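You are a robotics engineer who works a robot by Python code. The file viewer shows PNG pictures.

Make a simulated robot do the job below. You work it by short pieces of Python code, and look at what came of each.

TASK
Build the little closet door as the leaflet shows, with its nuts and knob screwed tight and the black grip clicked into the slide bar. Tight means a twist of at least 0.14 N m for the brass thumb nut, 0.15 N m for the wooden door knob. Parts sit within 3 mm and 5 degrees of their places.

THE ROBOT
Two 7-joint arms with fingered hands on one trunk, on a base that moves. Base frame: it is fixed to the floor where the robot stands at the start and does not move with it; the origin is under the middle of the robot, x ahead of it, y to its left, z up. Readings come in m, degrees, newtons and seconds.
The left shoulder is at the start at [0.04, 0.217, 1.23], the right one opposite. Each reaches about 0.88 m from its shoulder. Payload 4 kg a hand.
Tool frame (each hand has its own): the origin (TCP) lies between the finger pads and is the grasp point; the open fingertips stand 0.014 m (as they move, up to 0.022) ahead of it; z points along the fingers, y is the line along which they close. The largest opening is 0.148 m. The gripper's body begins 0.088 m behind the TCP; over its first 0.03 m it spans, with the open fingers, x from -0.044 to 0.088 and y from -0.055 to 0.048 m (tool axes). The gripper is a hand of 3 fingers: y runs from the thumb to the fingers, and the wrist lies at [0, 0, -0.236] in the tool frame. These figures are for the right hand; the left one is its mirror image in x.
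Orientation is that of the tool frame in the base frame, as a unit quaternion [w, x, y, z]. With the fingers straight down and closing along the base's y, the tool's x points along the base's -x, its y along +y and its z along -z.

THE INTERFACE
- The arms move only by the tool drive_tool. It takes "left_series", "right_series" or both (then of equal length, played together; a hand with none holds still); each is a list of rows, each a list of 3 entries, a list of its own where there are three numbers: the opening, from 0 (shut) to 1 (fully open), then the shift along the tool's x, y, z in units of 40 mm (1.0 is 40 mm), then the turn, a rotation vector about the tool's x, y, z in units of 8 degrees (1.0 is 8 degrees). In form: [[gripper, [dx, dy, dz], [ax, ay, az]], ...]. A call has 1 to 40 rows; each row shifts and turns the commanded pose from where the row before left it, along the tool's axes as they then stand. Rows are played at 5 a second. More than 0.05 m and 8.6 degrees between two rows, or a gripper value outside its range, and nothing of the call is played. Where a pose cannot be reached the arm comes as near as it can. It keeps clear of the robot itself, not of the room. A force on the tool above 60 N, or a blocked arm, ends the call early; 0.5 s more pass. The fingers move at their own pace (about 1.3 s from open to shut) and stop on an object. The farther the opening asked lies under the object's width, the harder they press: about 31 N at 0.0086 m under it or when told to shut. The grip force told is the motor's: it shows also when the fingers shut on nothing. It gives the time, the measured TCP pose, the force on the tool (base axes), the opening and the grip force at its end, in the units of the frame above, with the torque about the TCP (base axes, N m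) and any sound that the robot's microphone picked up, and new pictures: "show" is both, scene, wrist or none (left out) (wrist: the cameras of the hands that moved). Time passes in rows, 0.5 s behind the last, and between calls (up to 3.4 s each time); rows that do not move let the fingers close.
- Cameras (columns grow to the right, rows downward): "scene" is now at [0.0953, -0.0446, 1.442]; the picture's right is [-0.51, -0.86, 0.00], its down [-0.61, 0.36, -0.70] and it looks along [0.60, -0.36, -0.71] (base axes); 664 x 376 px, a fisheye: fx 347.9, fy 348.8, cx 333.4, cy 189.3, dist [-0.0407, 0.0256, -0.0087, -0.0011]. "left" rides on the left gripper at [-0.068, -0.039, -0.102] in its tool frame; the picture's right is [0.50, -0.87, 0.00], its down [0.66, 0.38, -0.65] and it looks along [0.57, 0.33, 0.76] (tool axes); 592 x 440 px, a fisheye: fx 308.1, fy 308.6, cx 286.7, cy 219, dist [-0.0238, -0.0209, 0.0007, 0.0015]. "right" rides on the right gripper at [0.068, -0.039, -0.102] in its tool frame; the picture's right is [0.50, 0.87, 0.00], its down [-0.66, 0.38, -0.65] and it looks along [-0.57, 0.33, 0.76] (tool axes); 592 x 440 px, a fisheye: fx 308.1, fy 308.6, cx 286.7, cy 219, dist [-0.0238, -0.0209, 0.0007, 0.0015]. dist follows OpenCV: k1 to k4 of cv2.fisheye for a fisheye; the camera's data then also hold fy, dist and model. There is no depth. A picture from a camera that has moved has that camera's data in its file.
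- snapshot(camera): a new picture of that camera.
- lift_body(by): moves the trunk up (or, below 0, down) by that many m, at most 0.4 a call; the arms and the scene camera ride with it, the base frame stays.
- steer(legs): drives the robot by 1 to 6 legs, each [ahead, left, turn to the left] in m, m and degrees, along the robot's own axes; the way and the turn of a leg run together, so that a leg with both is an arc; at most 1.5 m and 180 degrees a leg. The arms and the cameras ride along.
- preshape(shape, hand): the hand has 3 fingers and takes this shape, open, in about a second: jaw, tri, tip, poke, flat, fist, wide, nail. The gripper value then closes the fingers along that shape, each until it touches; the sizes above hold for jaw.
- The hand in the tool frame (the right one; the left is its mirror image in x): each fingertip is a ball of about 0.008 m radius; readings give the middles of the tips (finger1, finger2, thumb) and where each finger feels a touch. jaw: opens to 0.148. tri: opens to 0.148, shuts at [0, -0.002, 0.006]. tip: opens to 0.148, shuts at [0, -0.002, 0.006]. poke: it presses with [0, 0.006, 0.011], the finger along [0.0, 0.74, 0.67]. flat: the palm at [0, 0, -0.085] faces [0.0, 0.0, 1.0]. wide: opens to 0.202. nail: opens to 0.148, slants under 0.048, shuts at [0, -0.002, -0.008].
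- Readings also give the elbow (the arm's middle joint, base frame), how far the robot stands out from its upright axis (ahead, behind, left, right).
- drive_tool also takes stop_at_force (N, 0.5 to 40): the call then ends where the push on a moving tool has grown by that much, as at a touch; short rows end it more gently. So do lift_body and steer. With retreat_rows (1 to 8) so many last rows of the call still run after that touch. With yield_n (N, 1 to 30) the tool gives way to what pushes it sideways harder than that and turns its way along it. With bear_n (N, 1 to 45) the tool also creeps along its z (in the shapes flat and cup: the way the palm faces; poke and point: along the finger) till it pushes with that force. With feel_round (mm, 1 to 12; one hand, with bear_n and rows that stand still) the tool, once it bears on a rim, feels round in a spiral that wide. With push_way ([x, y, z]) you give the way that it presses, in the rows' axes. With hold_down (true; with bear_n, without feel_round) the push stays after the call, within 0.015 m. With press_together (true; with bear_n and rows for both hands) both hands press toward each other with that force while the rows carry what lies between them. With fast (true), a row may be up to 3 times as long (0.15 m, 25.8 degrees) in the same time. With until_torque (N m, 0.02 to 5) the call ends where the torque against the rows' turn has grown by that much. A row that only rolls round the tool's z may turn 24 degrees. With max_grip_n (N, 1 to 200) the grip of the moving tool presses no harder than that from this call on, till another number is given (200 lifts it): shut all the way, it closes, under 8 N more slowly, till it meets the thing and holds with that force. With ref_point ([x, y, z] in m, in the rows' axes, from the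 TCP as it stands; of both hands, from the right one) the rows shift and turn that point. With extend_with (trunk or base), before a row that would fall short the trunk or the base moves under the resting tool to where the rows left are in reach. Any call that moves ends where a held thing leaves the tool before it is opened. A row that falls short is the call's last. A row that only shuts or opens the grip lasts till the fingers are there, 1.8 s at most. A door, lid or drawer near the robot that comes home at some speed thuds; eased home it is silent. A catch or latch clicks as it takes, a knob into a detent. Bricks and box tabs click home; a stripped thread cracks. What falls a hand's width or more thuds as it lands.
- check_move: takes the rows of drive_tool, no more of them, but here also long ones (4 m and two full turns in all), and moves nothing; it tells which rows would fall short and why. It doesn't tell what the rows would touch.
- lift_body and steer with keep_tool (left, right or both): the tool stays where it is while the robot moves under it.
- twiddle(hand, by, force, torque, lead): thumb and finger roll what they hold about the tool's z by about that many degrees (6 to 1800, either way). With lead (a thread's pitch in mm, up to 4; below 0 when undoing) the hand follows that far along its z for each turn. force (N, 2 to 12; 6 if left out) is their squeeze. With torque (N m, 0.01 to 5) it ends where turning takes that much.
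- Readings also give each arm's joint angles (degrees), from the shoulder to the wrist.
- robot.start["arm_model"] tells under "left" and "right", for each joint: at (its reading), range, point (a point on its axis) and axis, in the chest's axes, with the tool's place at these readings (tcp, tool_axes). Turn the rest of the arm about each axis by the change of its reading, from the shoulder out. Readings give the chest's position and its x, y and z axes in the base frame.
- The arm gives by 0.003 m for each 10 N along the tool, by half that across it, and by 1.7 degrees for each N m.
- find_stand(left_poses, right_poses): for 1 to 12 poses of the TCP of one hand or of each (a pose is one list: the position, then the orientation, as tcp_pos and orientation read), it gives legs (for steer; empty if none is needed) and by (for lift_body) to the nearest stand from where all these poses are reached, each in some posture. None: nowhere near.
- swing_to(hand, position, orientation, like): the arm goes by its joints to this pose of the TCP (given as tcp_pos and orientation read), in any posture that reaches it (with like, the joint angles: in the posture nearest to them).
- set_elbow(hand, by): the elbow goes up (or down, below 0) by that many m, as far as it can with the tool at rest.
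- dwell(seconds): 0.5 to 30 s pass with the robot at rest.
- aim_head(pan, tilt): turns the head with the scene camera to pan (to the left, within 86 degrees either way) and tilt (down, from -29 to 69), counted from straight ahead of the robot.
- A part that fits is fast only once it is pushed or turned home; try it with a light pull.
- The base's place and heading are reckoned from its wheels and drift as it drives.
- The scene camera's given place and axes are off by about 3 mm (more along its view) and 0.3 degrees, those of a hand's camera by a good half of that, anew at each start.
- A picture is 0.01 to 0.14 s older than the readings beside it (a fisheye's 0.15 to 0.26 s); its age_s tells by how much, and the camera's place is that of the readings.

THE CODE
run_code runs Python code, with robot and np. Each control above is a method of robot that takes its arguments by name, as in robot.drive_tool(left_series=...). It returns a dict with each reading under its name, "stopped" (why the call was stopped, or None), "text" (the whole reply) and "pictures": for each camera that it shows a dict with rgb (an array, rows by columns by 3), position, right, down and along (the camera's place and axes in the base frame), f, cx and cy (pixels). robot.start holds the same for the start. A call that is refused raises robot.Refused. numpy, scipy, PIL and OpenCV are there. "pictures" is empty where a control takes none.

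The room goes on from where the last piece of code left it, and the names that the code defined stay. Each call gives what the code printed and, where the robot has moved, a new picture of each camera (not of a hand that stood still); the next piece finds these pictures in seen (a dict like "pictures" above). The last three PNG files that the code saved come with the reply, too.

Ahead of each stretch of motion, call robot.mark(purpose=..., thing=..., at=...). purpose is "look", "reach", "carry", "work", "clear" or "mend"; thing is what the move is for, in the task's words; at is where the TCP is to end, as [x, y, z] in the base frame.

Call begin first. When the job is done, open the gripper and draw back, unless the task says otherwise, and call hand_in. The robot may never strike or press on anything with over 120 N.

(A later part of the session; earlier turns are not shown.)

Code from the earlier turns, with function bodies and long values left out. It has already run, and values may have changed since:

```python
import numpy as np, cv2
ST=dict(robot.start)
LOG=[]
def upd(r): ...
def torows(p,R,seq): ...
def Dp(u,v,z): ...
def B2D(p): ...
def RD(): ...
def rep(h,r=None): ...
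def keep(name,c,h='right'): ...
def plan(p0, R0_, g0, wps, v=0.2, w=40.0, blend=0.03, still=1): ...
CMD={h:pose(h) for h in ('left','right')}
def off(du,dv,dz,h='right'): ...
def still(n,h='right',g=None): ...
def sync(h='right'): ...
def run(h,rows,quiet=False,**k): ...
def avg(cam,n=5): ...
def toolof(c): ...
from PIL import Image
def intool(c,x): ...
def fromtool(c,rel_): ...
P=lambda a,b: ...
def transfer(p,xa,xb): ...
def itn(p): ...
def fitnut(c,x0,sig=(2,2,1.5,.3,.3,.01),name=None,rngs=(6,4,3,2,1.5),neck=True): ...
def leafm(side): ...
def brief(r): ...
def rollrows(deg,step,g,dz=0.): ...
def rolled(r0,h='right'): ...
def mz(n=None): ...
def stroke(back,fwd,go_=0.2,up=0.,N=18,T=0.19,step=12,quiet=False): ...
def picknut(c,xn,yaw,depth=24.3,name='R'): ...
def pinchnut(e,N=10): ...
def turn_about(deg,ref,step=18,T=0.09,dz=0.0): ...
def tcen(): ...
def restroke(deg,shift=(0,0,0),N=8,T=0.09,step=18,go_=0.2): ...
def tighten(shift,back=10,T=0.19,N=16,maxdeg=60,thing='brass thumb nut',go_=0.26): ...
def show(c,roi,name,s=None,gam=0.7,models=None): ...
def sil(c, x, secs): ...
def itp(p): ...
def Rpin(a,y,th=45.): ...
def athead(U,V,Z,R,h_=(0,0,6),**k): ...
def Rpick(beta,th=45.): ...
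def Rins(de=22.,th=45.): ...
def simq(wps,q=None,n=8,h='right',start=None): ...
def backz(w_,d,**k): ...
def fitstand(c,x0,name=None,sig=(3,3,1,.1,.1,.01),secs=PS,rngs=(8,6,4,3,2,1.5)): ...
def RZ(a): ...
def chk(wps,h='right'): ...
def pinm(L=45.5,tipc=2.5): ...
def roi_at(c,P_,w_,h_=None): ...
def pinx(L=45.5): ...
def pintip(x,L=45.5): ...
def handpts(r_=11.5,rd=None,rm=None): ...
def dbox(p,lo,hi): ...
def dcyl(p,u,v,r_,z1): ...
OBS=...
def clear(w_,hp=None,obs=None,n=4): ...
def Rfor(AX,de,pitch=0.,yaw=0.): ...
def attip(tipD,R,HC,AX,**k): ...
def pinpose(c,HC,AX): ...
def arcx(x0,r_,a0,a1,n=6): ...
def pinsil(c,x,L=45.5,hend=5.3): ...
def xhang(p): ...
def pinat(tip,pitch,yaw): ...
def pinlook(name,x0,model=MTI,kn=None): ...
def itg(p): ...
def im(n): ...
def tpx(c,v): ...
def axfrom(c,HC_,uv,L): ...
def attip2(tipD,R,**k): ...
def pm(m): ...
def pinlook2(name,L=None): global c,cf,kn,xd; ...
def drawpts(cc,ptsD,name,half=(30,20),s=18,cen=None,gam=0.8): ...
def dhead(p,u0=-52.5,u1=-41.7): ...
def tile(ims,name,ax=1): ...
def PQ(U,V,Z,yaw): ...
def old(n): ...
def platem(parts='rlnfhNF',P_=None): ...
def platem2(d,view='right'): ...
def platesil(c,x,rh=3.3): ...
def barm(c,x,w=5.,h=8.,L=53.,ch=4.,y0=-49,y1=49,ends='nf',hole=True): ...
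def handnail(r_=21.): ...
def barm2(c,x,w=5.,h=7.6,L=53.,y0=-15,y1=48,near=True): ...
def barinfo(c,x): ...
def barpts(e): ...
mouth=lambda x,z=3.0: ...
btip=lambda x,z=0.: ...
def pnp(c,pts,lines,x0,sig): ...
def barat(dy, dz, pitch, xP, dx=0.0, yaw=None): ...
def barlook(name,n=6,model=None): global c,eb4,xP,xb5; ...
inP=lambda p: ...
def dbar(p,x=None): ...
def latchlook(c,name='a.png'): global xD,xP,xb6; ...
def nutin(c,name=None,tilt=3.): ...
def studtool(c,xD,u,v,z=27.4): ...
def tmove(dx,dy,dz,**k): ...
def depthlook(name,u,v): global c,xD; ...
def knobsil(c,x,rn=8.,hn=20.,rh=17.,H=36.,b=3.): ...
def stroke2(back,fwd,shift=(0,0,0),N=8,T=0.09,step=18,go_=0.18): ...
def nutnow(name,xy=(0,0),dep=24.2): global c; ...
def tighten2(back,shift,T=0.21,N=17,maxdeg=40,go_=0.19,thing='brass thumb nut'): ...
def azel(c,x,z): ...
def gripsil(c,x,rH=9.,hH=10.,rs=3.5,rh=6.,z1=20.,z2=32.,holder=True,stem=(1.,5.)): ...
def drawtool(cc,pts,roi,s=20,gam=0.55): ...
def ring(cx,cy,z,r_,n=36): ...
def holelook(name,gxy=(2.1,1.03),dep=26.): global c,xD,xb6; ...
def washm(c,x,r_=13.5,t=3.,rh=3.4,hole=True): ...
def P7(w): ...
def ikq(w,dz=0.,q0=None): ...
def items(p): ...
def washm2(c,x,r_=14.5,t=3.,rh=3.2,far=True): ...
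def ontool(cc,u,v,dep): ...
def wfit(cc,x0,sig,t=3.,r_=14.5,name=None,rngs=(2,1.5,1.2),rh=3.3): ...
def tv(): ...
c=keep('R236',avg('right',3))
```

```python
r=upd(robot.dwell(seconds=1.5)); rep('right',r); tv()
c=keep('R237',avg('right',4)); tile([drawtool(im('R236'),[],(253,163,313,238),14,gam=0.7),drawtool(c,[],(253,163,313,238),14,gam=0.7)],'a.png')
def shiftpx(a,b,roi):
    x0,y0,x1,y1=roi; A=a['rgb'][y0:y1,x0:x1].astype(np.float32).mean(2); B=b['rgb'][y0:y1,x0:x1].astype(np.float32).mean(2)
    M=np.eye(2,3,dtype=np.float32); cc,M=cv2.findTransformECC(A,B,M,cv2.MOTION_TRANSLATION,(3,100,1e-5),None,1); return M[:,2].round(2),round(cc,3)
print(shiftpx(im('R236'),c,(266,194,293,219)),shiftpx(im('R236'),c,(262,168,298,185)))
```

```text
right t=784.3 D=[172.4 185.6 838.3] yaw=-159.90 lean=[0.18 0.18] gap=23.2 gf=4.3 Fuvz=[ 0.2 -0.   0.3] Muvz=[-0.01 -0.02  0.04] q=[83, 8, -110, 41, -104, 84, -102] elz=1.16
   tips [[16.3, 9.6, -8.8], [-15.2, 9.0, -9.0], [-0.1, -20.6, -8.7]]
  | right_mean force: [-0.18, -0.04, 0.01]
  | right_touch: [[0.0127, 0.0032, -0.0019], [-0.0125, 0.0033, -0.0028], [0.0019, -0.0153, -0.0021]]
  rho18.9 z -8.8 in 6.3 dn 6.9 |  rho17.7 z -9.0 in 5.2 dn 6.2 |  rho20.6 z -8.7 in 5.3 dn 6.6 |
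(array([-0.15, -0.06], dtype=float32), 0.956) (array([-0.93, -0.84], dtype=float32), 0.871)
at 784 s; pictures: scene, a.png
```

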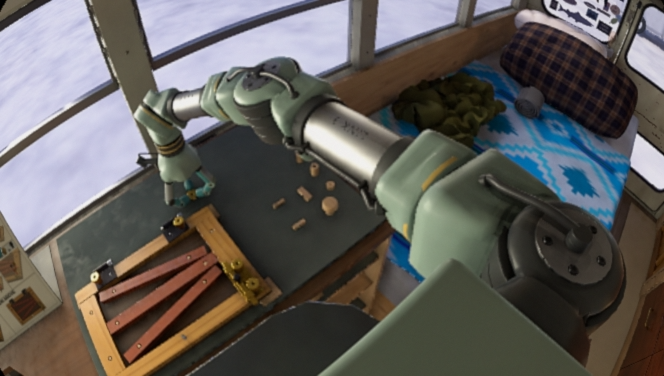

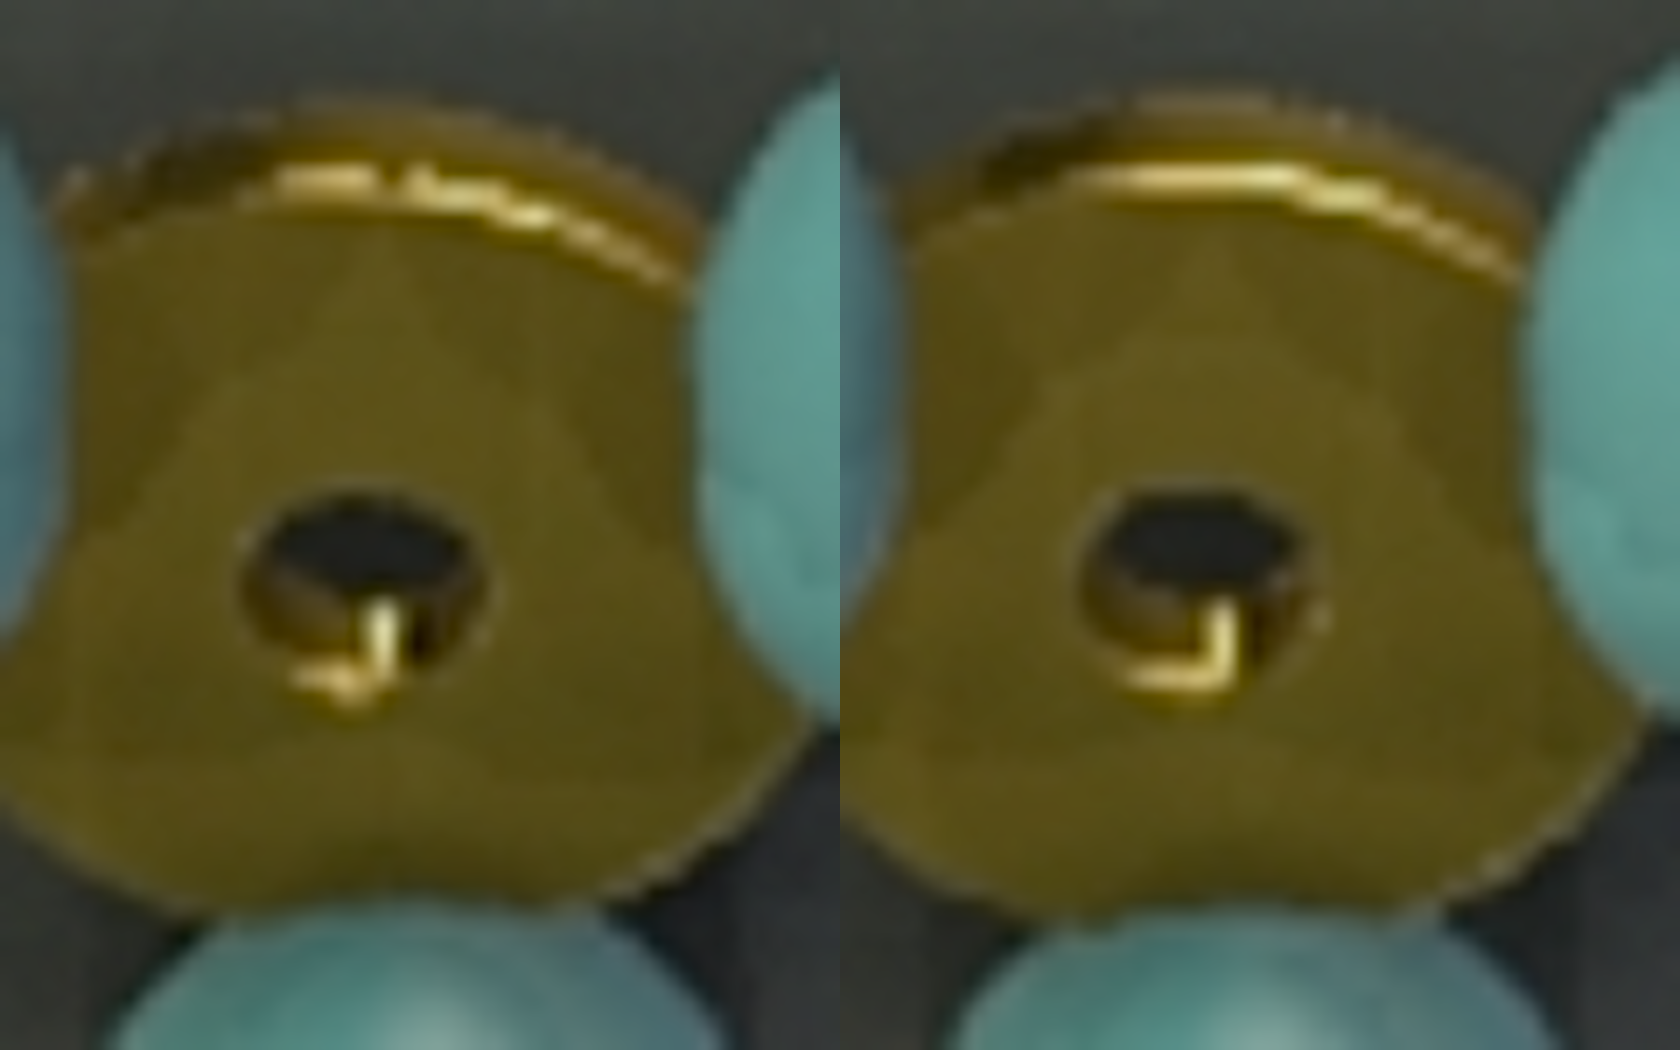

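```python
r=upd(robot.dwell(seconds=2)); tv(); print(ST['right_grasp_force'])
c=keep('R238',avg('right',4)); tile([drawtool(im('R237'),[],(253,163,313,238),14,gam=0.7),drawtool(c,[],(253,163,313,238),14,gam=0.7)],'a.png')
print(shiftpx(im('R237'),c,(266,194,293,219)),shiftpx(im('R237'),c,(262,168,298,185)))
```

```text
rho18.3 z -7.5 in 4.8 dn 6.1 |  rho17.8 z -9.5 in 4.5 dn 6.7 |  rho20.6 z -8.7 in 5.5 dn 7.3 |
3.7
(array([ 0.16, -0.56], dtype=float32), 0.939) (array([ 0.76, -0.02], dtype=float32), 0.989)
at 786 s; pictures: scene, a.png
```

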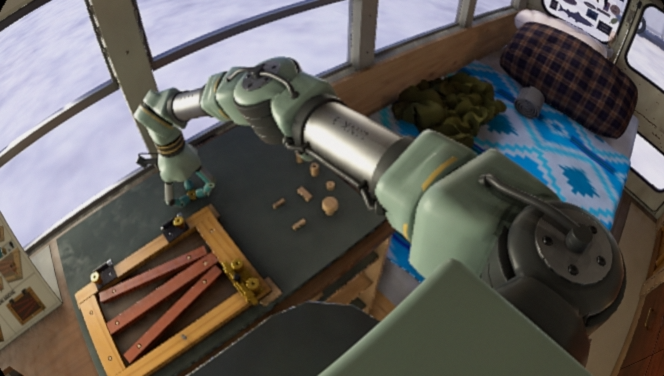

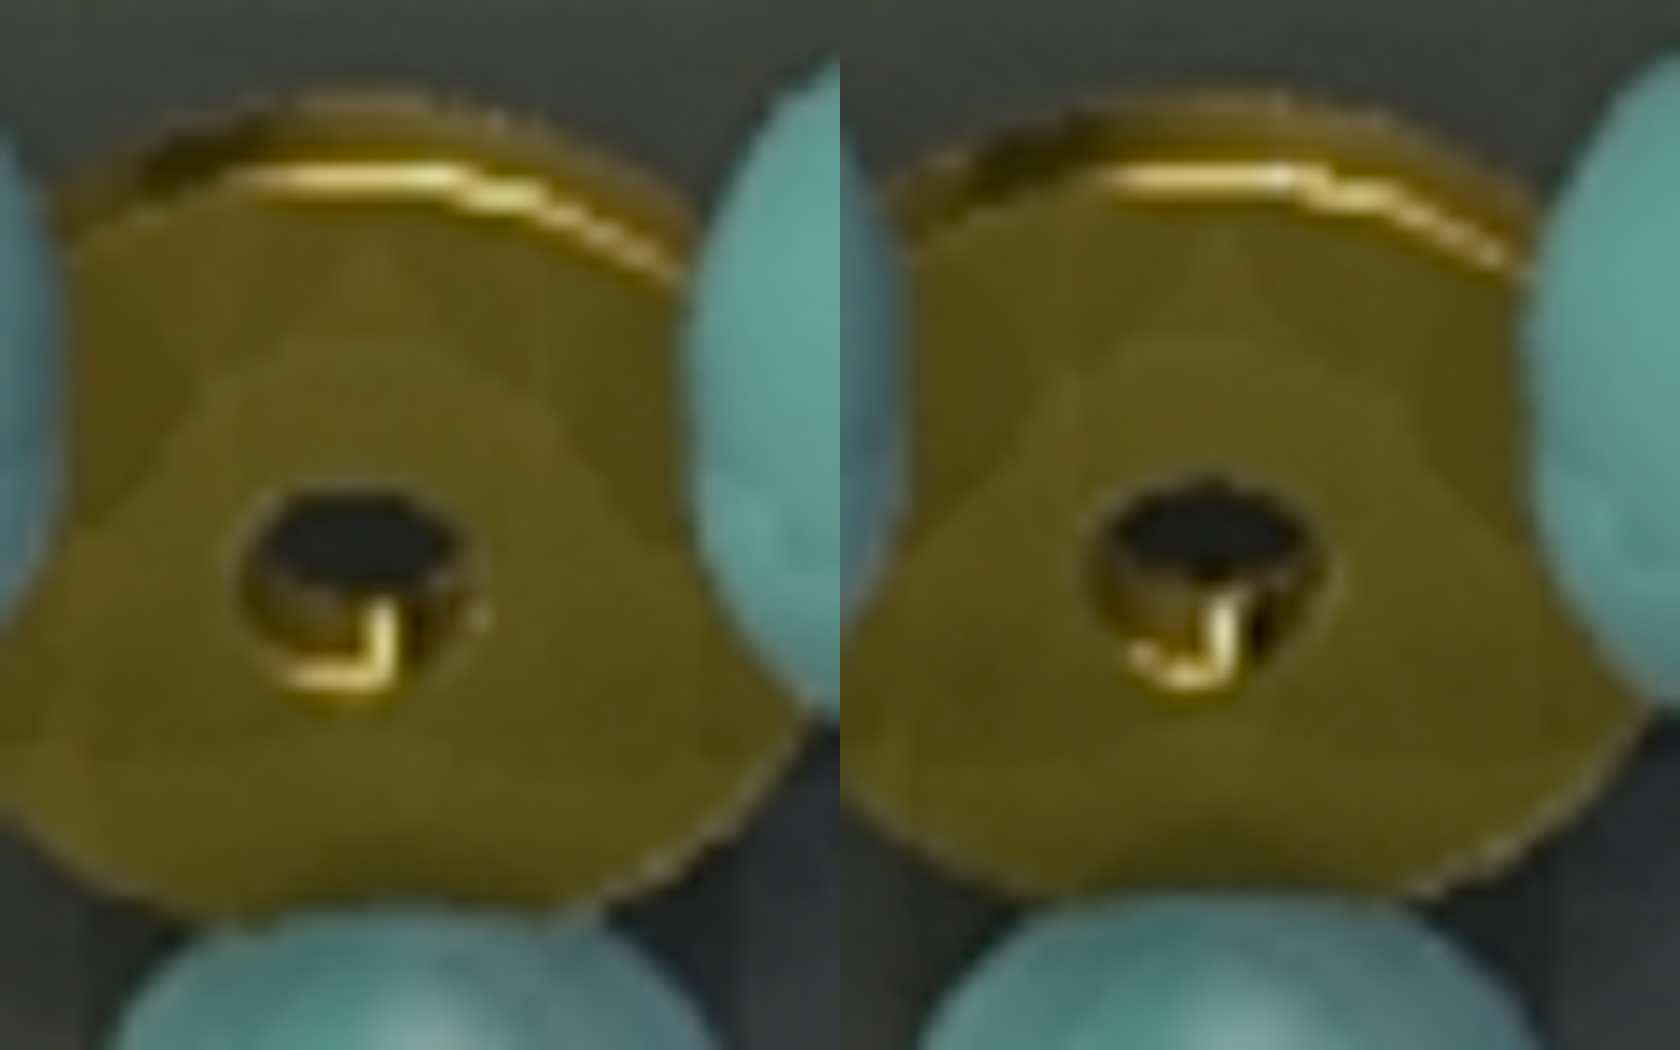

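```python
r=upd(robot.dwell(seconds=2.5)); print(r['stopped']); tv(); print(ST['right_grasp_force'],ST['right_finger_gap'])
c=keep('R239',avg('right',4)); tile([drawtool(im('R238'),[],(253,163,313,238),14,gam=0.7),drawtool(c,[],(253,163,313,238),14,gam=0.7)],'a.png')
print(shiftpx(im('R238'),c,(266,194,293,219)),shiftpx(im('R238'),c,(262,168,298,185)))
for a,b in (('R235','R236'),('R236','R237'),('R237','R238'),('R238','R239')):
    print(a,b,'f2',shiftpx(im(a),im(b),(255,232,312,300))[0],'th',shiftpx(im(a),im(b),(165,148,252,222))[0],'f1',shiftpx(im(a),im(b),(308,148,398,222))[0])
```

```text
None
  rho18.3 z -7.5 in 5.3 dn 6.0 |  rho17.8 z -9.5 in 4.8 dn 7.7 |  rho20.6 z -8.7 in 5.7 dn 7.8 |
3.9 0.0227
(array([ 0., -0.], dtype=float32), 0.999) (array([-0.01, -0.  ], dtype=float32), 1.0)
R235 R236 f2 [ 0.03 -0.13] th [0.79 0.27] f1 [-0.99  0.38]
R236 R237 f2 [-0.4   0.36] th [-0.2  -0.19] f1 [-0.53 -0.38]
R237 R238 f2 [-1.61 -0.44] th [0.19 0.1 ] f1 [-0.04 -0.56]
R238 R239 f2 [0. 0.] th [0. 0.] f1 [-0.    0.01]
at 789 s; pictures: scene, a.png
```

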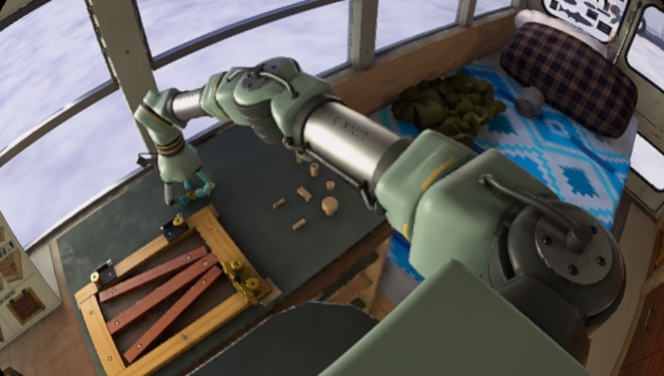

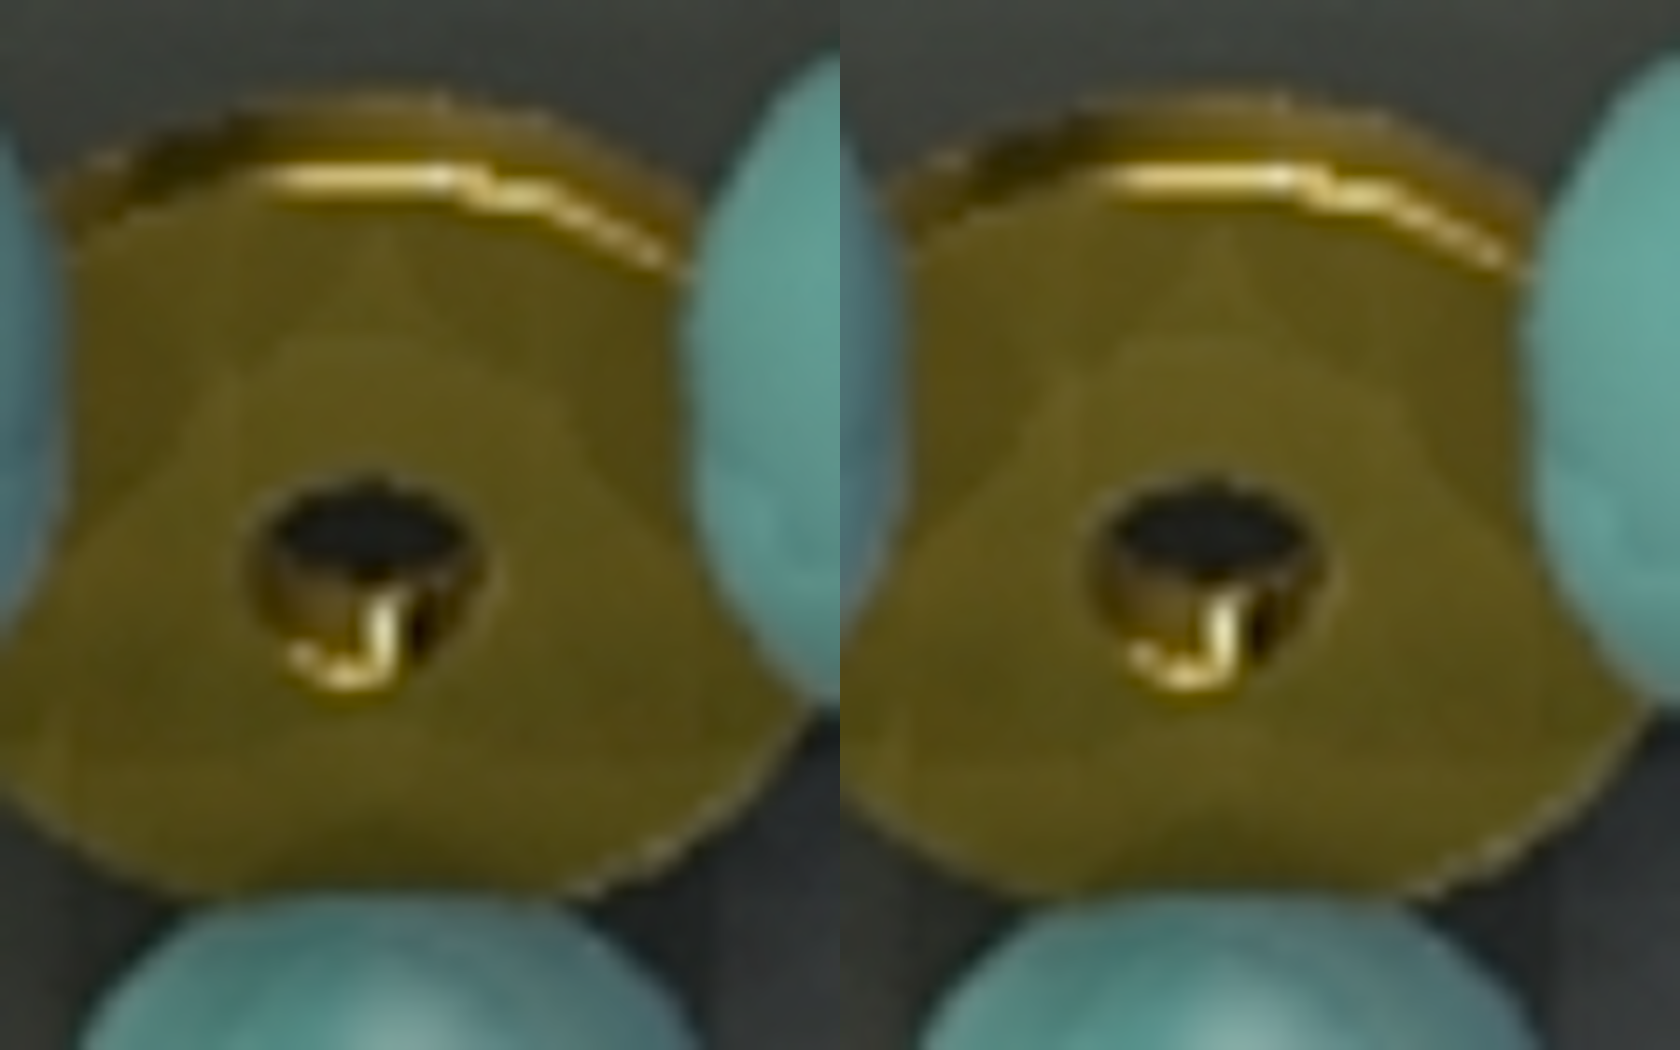

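```python
sync(); R0_=CMD['right'][1]
ws=[dict(p=Dp(173,184,872),R=R0_),dict(p=Dp(180,130,884),R=R0_),dict(p=Dp(160,50,884),R=R0_),dict(p=Dp(60,-50,888),R=R0_),dict(p=Dp(2,-103.5,895),R=R0_)]
OB5=dict(OBS); OB5.update(grip=lambda p:dcyl(p,141,-80.5,6,887),nf=lambda p:dcyl(p,157.5,-55,11,880.2),stud=lambda p:dcyl(p,0,-105,3,868))
for w in ws: print(clear(w,handnail(19),OB5,2))
p0_=CMD['right'][0]; seq=plan(p0_,R0_,0.0,ws,v=0.075,blend=0.025,still=0)
# ease in and out
P_=np.array([p0_]+[s[0] for s in seq]); L_=np.r_[0,np.cumsum(np.linalg.norm(np.diff(P_,axis=0),axis=1))]; n=32; tt=np.linspace(0,1,n+1)[1:]
vv=np.minimum(1,np.minimum(tt-.5/n,1-tt+.5/n)/0.2); ss=np.cumsum(vv)/vv.sum()*L_[-1]
seq=[(np.array([np.interp(s,L_,P_[:,k]) for k in range(3)]),R0_,0.0) for s in ss]; seq+=[seq[-1]]*2
rows=torows(p0_,R0_,seq); print(len(rows),robot.check_move(right_series=rows)['text'][:40])
robot.mark(purpose='carry',thing='brass washer',at=[float(x) for x in ws[-1]['p']])
r=run('right',rows); tv()
c=keep('R240',avg('right',5)); Image.fromarray(c['rgb']).resize((1184,880),Image.BICUBIC).save('c.png'); Image.fromarray(drawtool(c,[],(243,133,323,243),11,gam=0.8)).save('a.png')
```

```text
[('th1/kn1', 36.1), ('th0/kn1', 39.6)]
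[('th1/nut1', 18.9), ('th0/nut1', 22.6)]
[('th0/door', 30.2), ('f20/door', 30.3)]
[('th0/door', 34.2), ('f20/door', 34.3)]
[('th0/stud', 30.0), ('f20/stud', 31.2)]
34 every row is in reach
right fingertips a
right t=790.6 D=[174.6 180.3 865.5] yaw=-159.90 lean=[0.22 0.07] gap=10.6 gf=0.1 Fuvz=[-0.6 -0.5  0.2] Muvz=[ 0.02 -0.05  0.  ] q=[86, 11, -110, 48, -104, 85, -98] elz=1.18
   tips [[10.7, 6.3, -7.9], [-11.4, 5.7, -8.3], [-0.4, -13.6, -8.7]]
  STOPPED: stopped in row 7 (right hand): the held thing left the tool; the commanded pose is now the measured one
  | stopped in row 7 (right hand): the held thing left the tool; the commanded pose is now the measured one
  rho12.4 z -7.9 in-0.5 dn 6.4 |  rho12.7 z -8.3 in-0.2 dn 6.5 |  rho13.6 z -8.7 in-1.2 dn 7.8 |
at 791 s; pictures: scene, right, c.png, a.png
```

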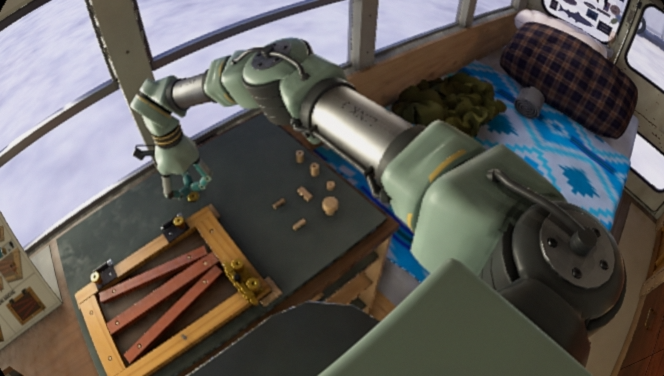

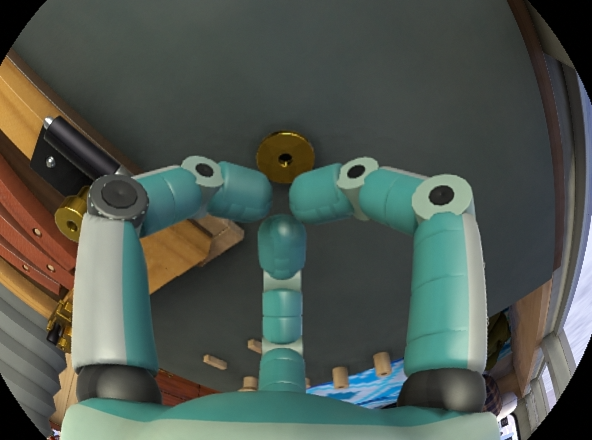

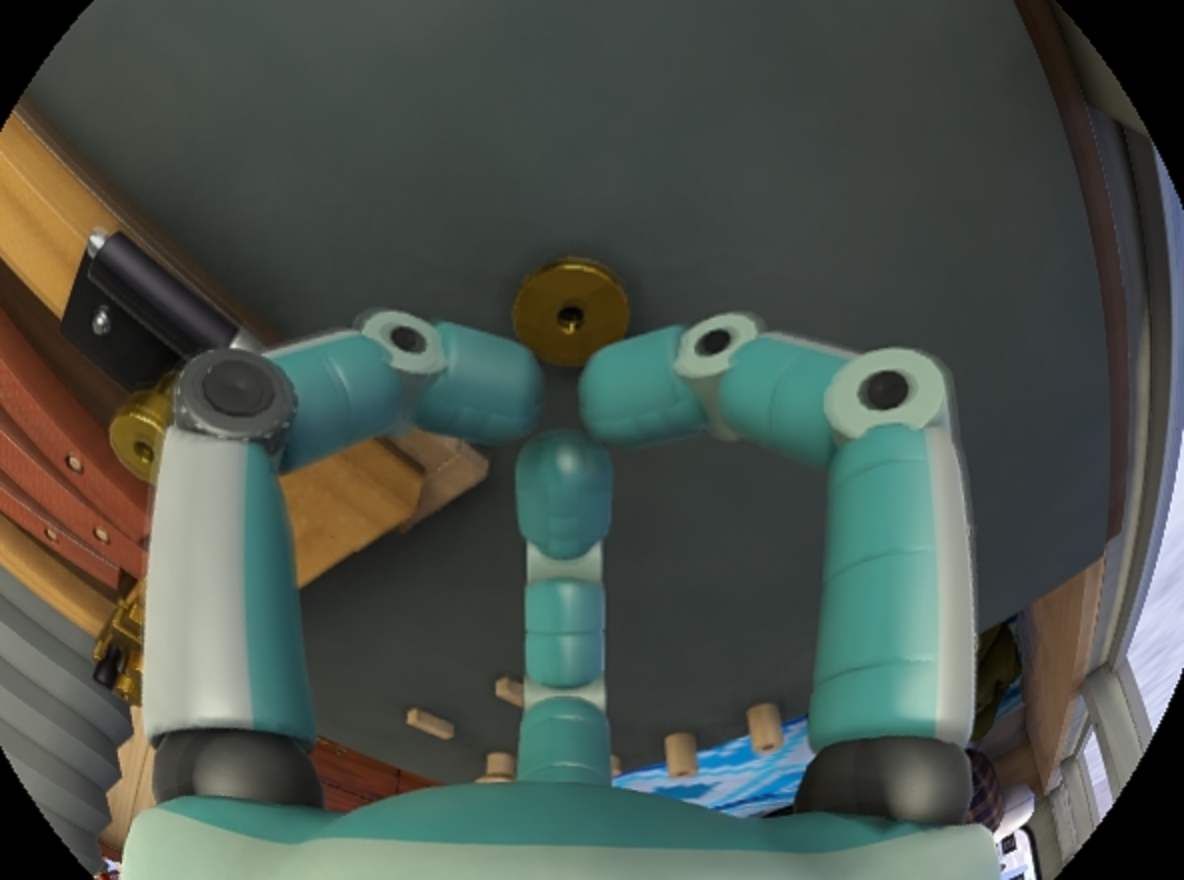

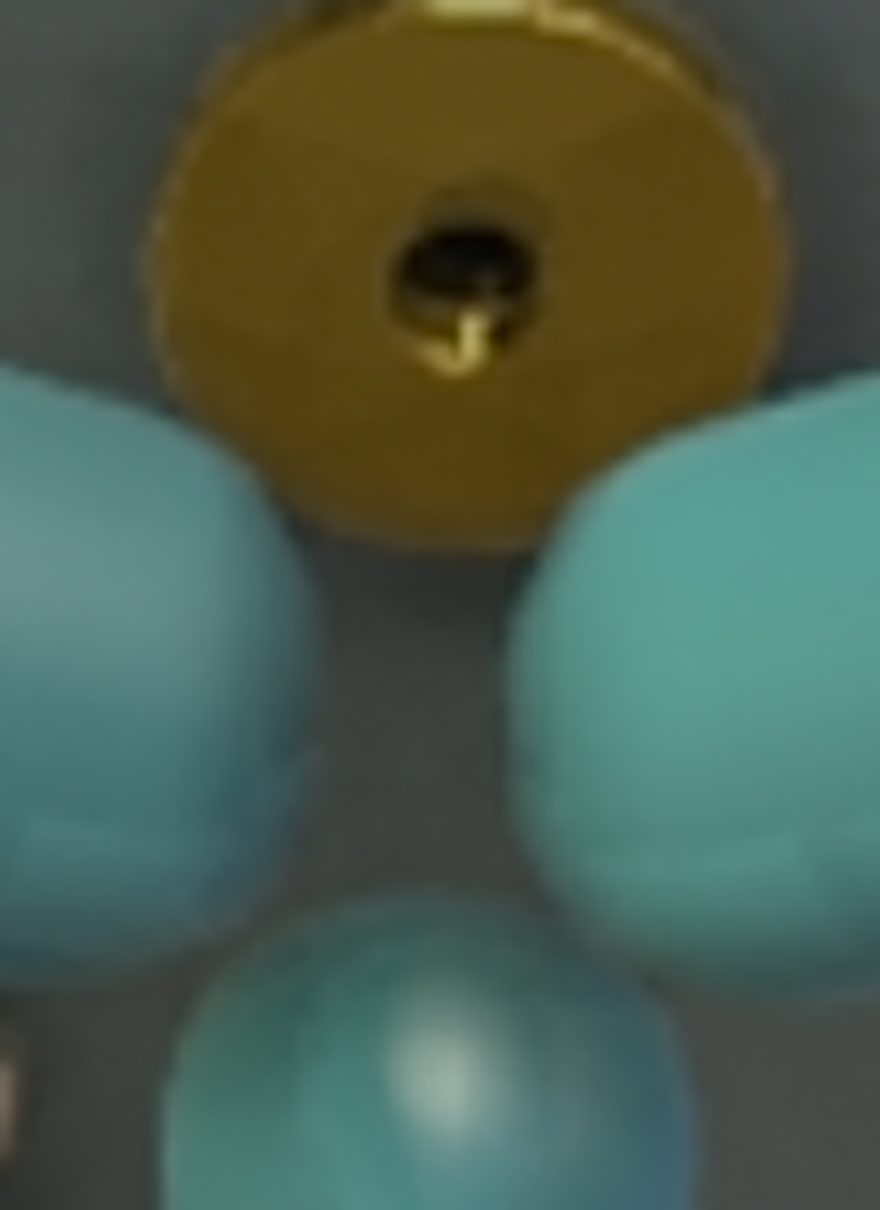

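```python
upd(robot.dwell(seconds=0.5)); sync()
c=keep('R241',avg('right',4)); pt,Rt=toolof(c); dep=(B2D(pt)[2]-831.5)
e=ontool(c,285.2,159.0,dep-3.6); x0=fromtool(c,(np.array([e[0],e[1],dep]),Rt.T@RD()))
xW=wfit(c,x0,[3,3,.05,.05,.05,.01],3.6,14.35,'b.png',rngs=(4,3,2,1.5,1.2),rh=3.5); e=intool(c,xW)[0]; print(e.round(2),xW.round(1),rep('right'))
```

```text
right t=791.3 D=[174.8 180.3 865.6] yaw=-159.90 lean=[0.18 0.18] gap=0.0 gf=4.2 Fuvz=[-1.2 -0.1 -1.3] Muvz=[-0.02 -0.03  0.04] q=[86, 11, -110, 48, -104, 85, -98] elz=1.18
   tips [[6.2, 4.2, -6.8], [-6.1, 4.5, -6.8], [0.4, -8.0, -6.8]]
[ 5.05 -1.28 32.55] [172.8 184.3 831.5   0.    0.    0. ] None
at 791 s; pictures: scene, right, b.png
```

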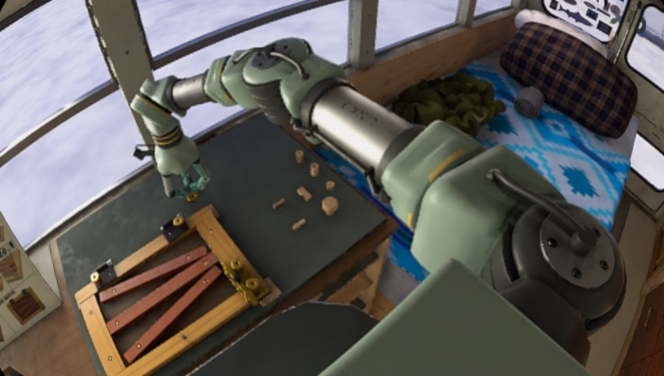

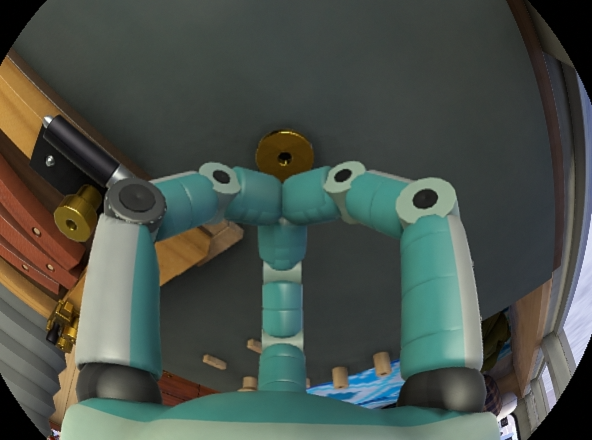

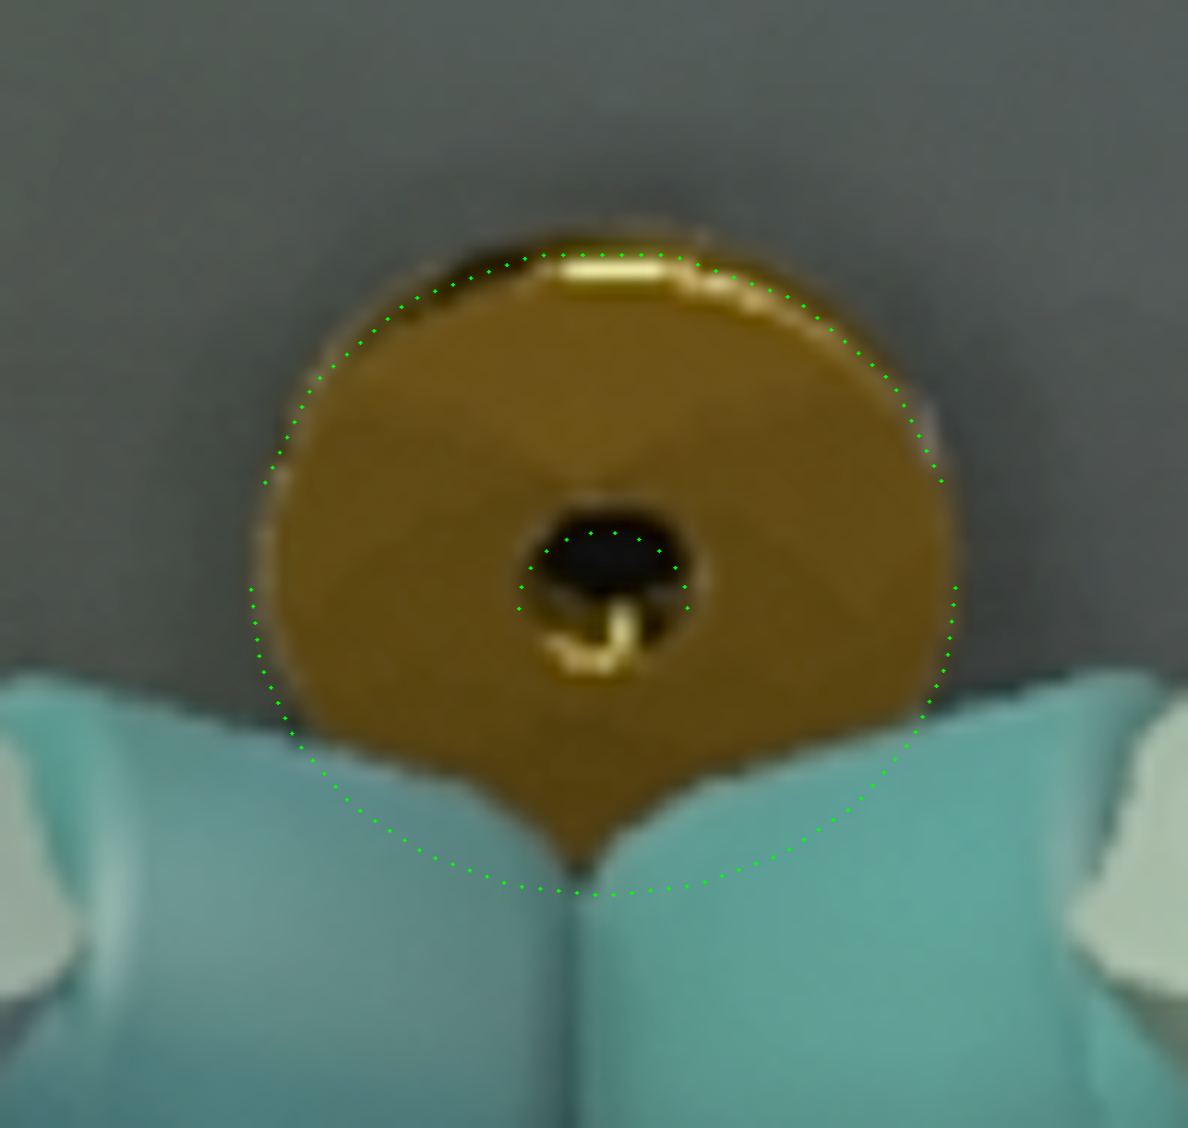

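```python
p0_,R0_=CMD['right']; sh=(5.3-1.8,-1.4+1.0)
robot.mark(purpose='mend',thing='brass washer',at=[float(x) for x in tmove(sh[0],sh[1],33)['p']])
rows=torows(p0_,R0_,plan(p0_,R0_,0.25,[tmove(sh[0],sh[1],15),tmove(sh[0],sh[1],31.5)],v=0.03,blend=0.005,still=0))
r=run('right',rows,quiet=True)
r=run('right',still(9),bear_n=3.5); tv()
c=keep('R242',avg('right',3)); Image.fromarray(drawtool(c,[],(213,153,353,273),9,gam=0.7)).save('a.png')
```

```text
right t=795.1 D=[172.1 185.1 832.6] yaw=-159.78 lean=[-0.03  0.11] gap=36.8 gf=0.1 Fuvz=[-0.4 -0.7  4.3] Muvz=[0.   0.07 0.  ] q=[82, 8, -110, 41, -103, 83, -101] elz=1.16
   tips [[23.6, 13.3, -8.2], [-22.5, 13.5, -7.9], [-0.1, -26.4, -8.3]]
  | right_mean force: [0.21, 0.37, 3.15]
  | right_touch: [[0.0192, 0.0123, -0.0006], [-0.02, 0.0096, 0.0], [-0.0003, -0.025, 0.0006]]
  rho27.1 z -8.2 in 4.3 dn 7.6 |  rho26.2 z -7.9 in 4.2 dn 7.9 |  rho26.4 z -8.3 in 1.4 dn 8.9 |
at 795 s; pictures: scene, right, a.png
```

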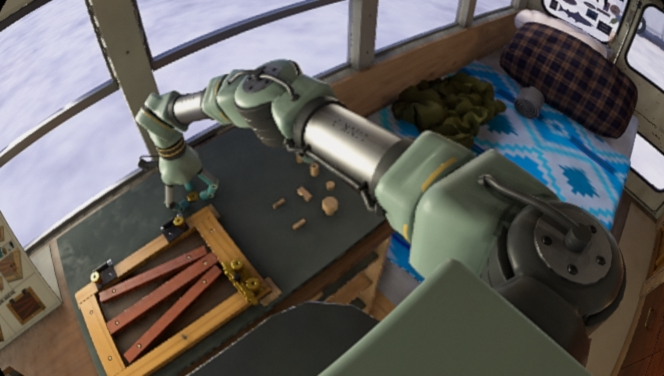

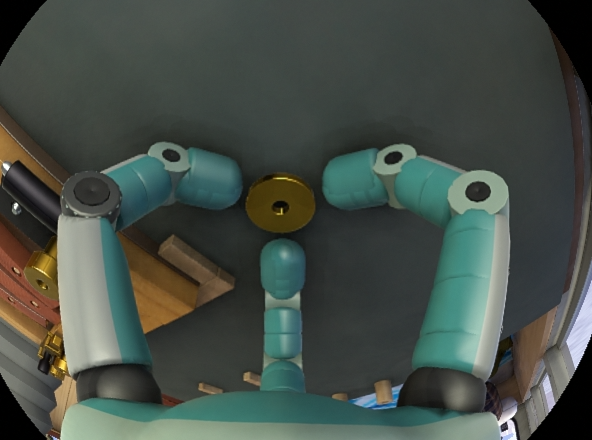

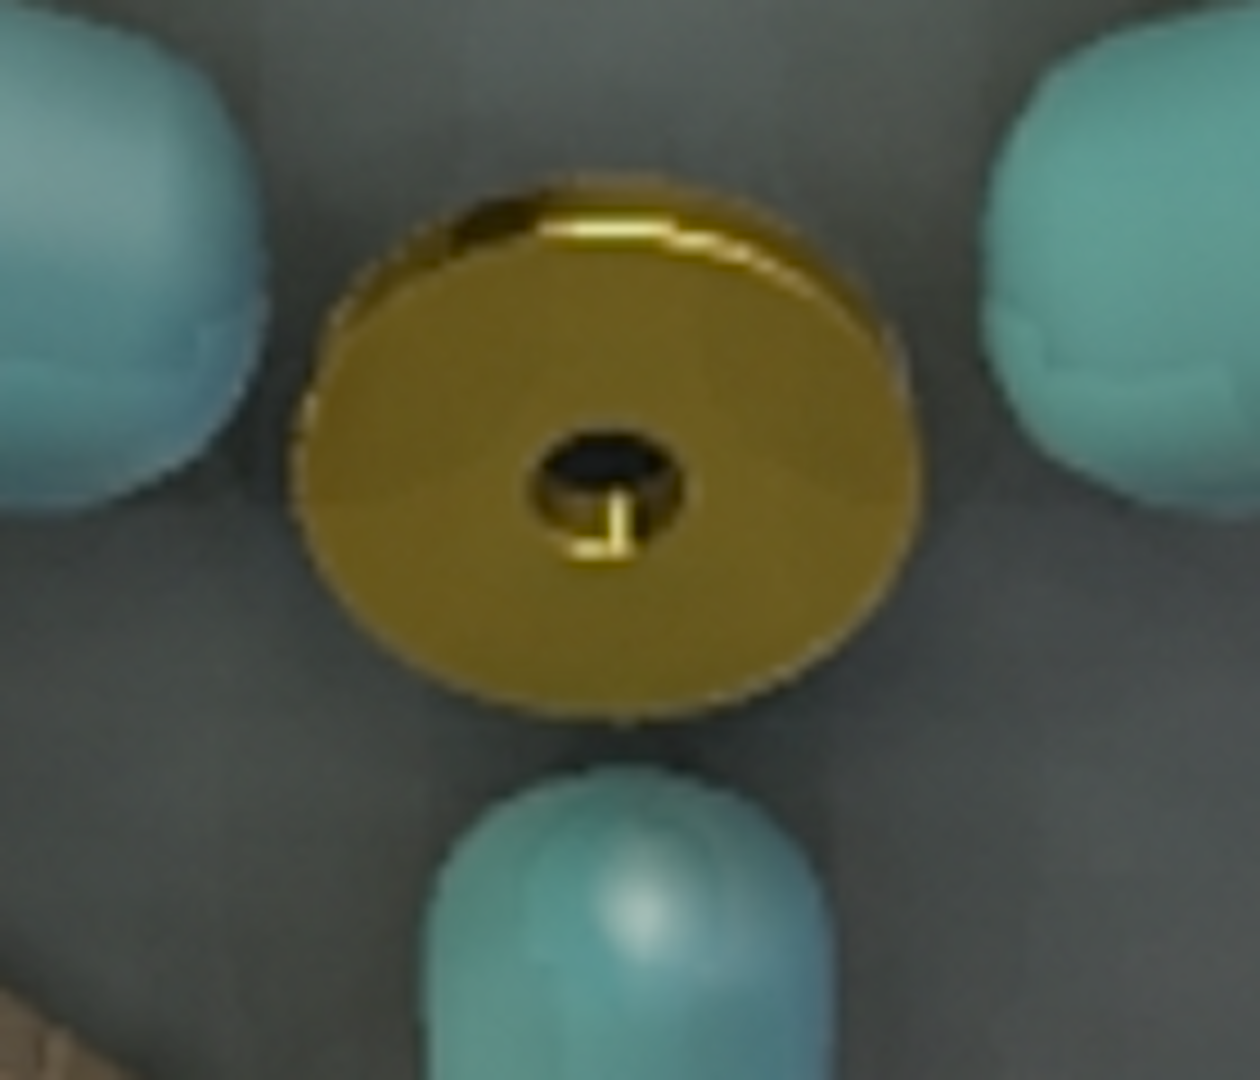

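```python
r=run('right',still(9,g=0.0),max_grip_n=2,bear_n=3.5); tv(); print(tcen())
c=keep('R243',avg('right',3)); tile([drawtool(im('R235'),[],(233,148,333,248),9,gam=0.7),drawtool(c,[],(233,148,333,248),9,gam=0.7)],'a.png')
```

```text
right t=797.1 D=[172.1 184.2 830.8] yaw=-159.78 lean=[0.08 0.14] gap=24.1 gf=2.2 Fuvz=[-0.2  1.1  3.2] Muvz=[-0.01 -0.01  0.04] q=[82, 8, -110, 41, -104, 83, -101] elz=1.16
   tips [[16.2, 9.2, -9.0], [-17.1, 8.7, -8.8], [-0.5, -20.0, -8.9]]
  | right_mean force: [0.43, -0.26, 3.0]
  | right_touch: [[0.013, 0.0058, -0.004], [-0.0134, 0.0059, -0.0025], [0.0004, -0.0157, -0.0038]]
  rho18.6 z -9.0 in 4.5 dn 5.0 |  rho19.2 z -8.8 in 4.6 dn 6.3 |  rho20.0 z -8.9 in 4.3 dn 5.1 |
[-0.2255 -0.8913]
at 797 s; pictures: scene, right, a.png
```

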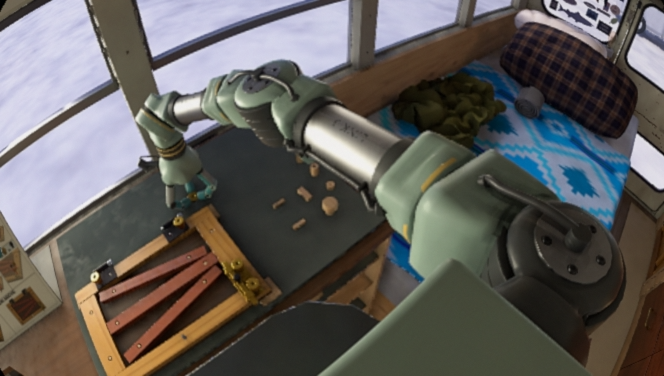

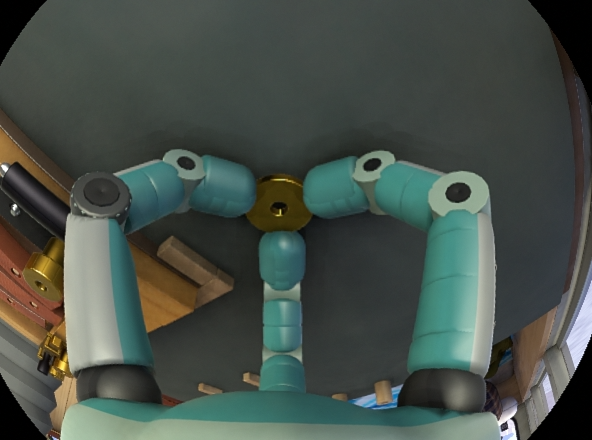

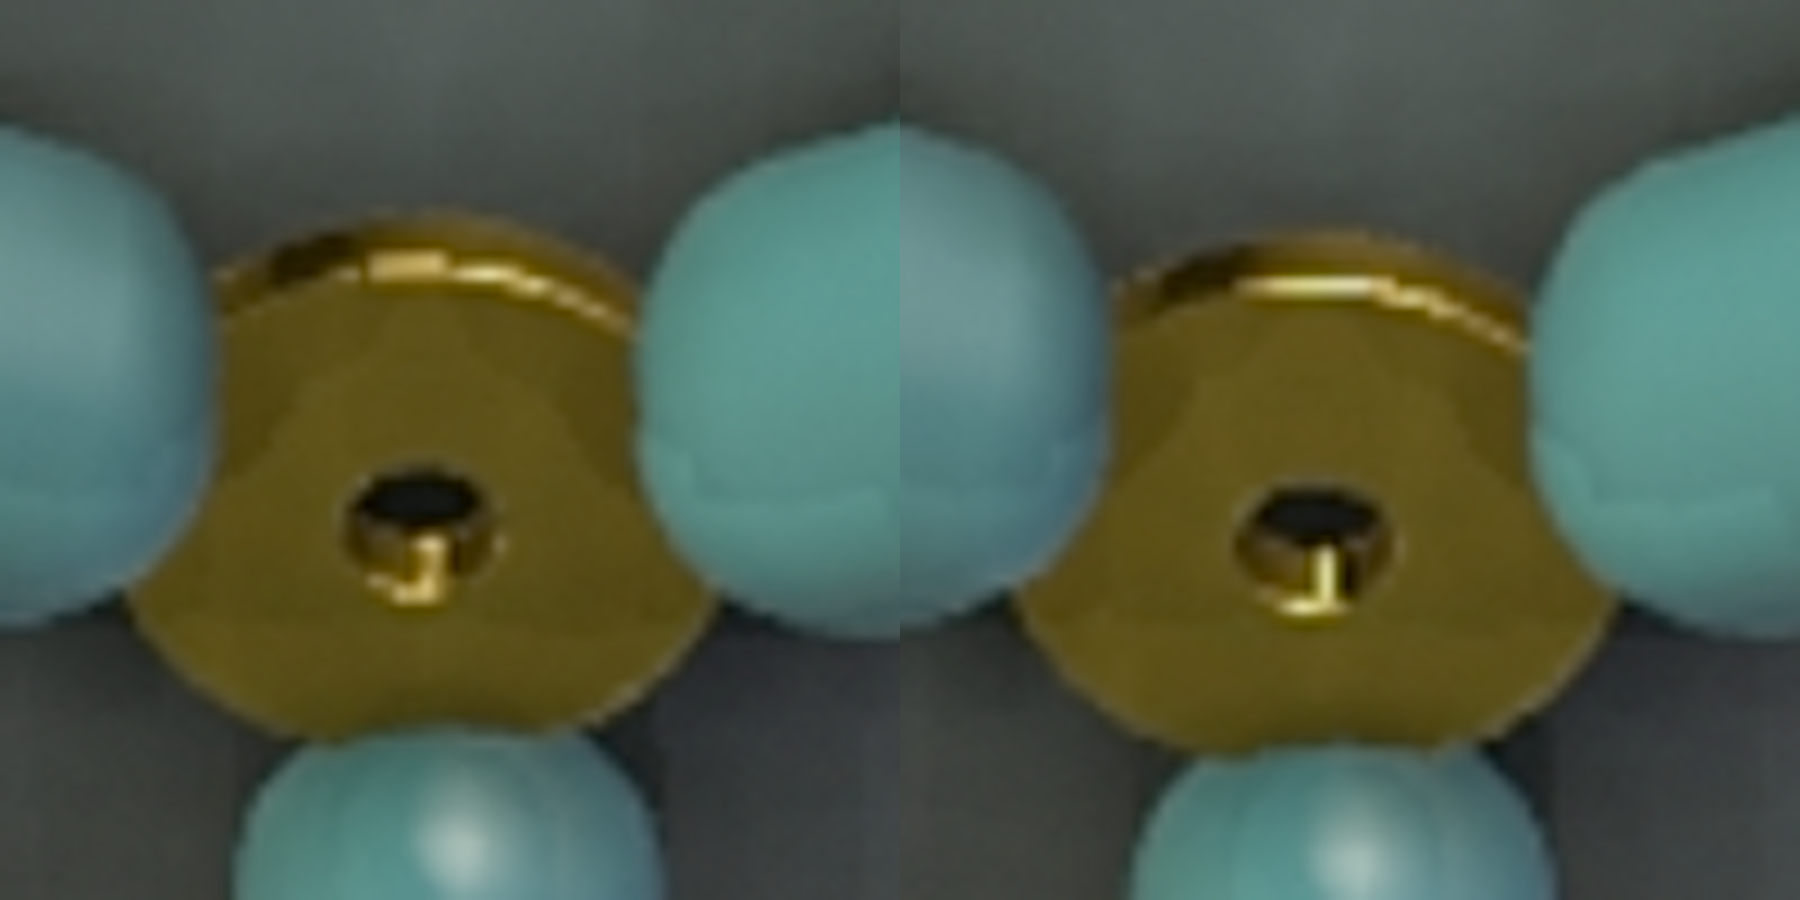

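```python
r=run('right',[[0.0,[0,0,-7/40],[0,0,0]]],quiet=True); tv(); keep('R244',avg('right',2))
if not r['stopped']:
    d_=CMD['right'][1].T@RD()@np.array([-1.,0,0]); robot.mark(purpose='carry',thing='brass washer',at=[float(x) for x in off(-90,0,0)])
    r=run('right',[[0.0,[float(x) for x in d_*s/40],[0,0,0]] for s in (4,9,13,15,15,13,10,7,4)]); tv()
c=keep('R245',avg('right',2)); tile([drawtool(im('R244'),[],(243,158,323,243),11,gam=0.7),drawtool(c,[],(243,158,323,243),11,gam=0.7)],'a.png')
print(shiftpx(im('R243'),im('R244'),(266,194,293,219)),shiftpx(im('R244'),c,(266,194,293,219)))
```

```text
rho11.3 z -7.1 in-2.8 dn 3.1 |  rho12.7 z -8.0 in-1.7 dn 5.5 |  rho15.1 z -8.8 in-0.6 dn 5.0 |
Traceback (most recent call last):
  File "code342", line 6, in <module>
    print(shiftpx(im('R243'),im('R244'),(266,194,293,219)),shiftpx(im('R244'),c,(266,194,293,219)))
          ~~~~~~~^^^^^^^^^^^^^^^^^^^^^^^^^^^^^^^^^^^^^^^^^
  File "code335", line 5, in shiftpx
    M=np.eye(2,3,dtype=np.float32); cc,M=cv2.findTransformECC(A,B,M,cv2.MOTION_TRANSLATION,(3,100,1e-5),None,1); return M[:,2].round(2),round(cc,3)
                                         ~~~~~~~~~~~~~~~~~~~~^^^^^^^^^^^^^^^^^^^^^^^^^^^^^^^^^^^^^^^^^^^^^^^^^^
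cv2.error: OpenCV(4.12.0) /io/opencv/modules/video/src/ecc.cpp:589: error: (-7:Iterations do not converge) The algorithm stopped before its convergence. The correlation is going to be minimized. Images may be uncorrelated or non-overlapped in function 'findTransformECC'
at 799 s; pictures: scene, right, a.png
```

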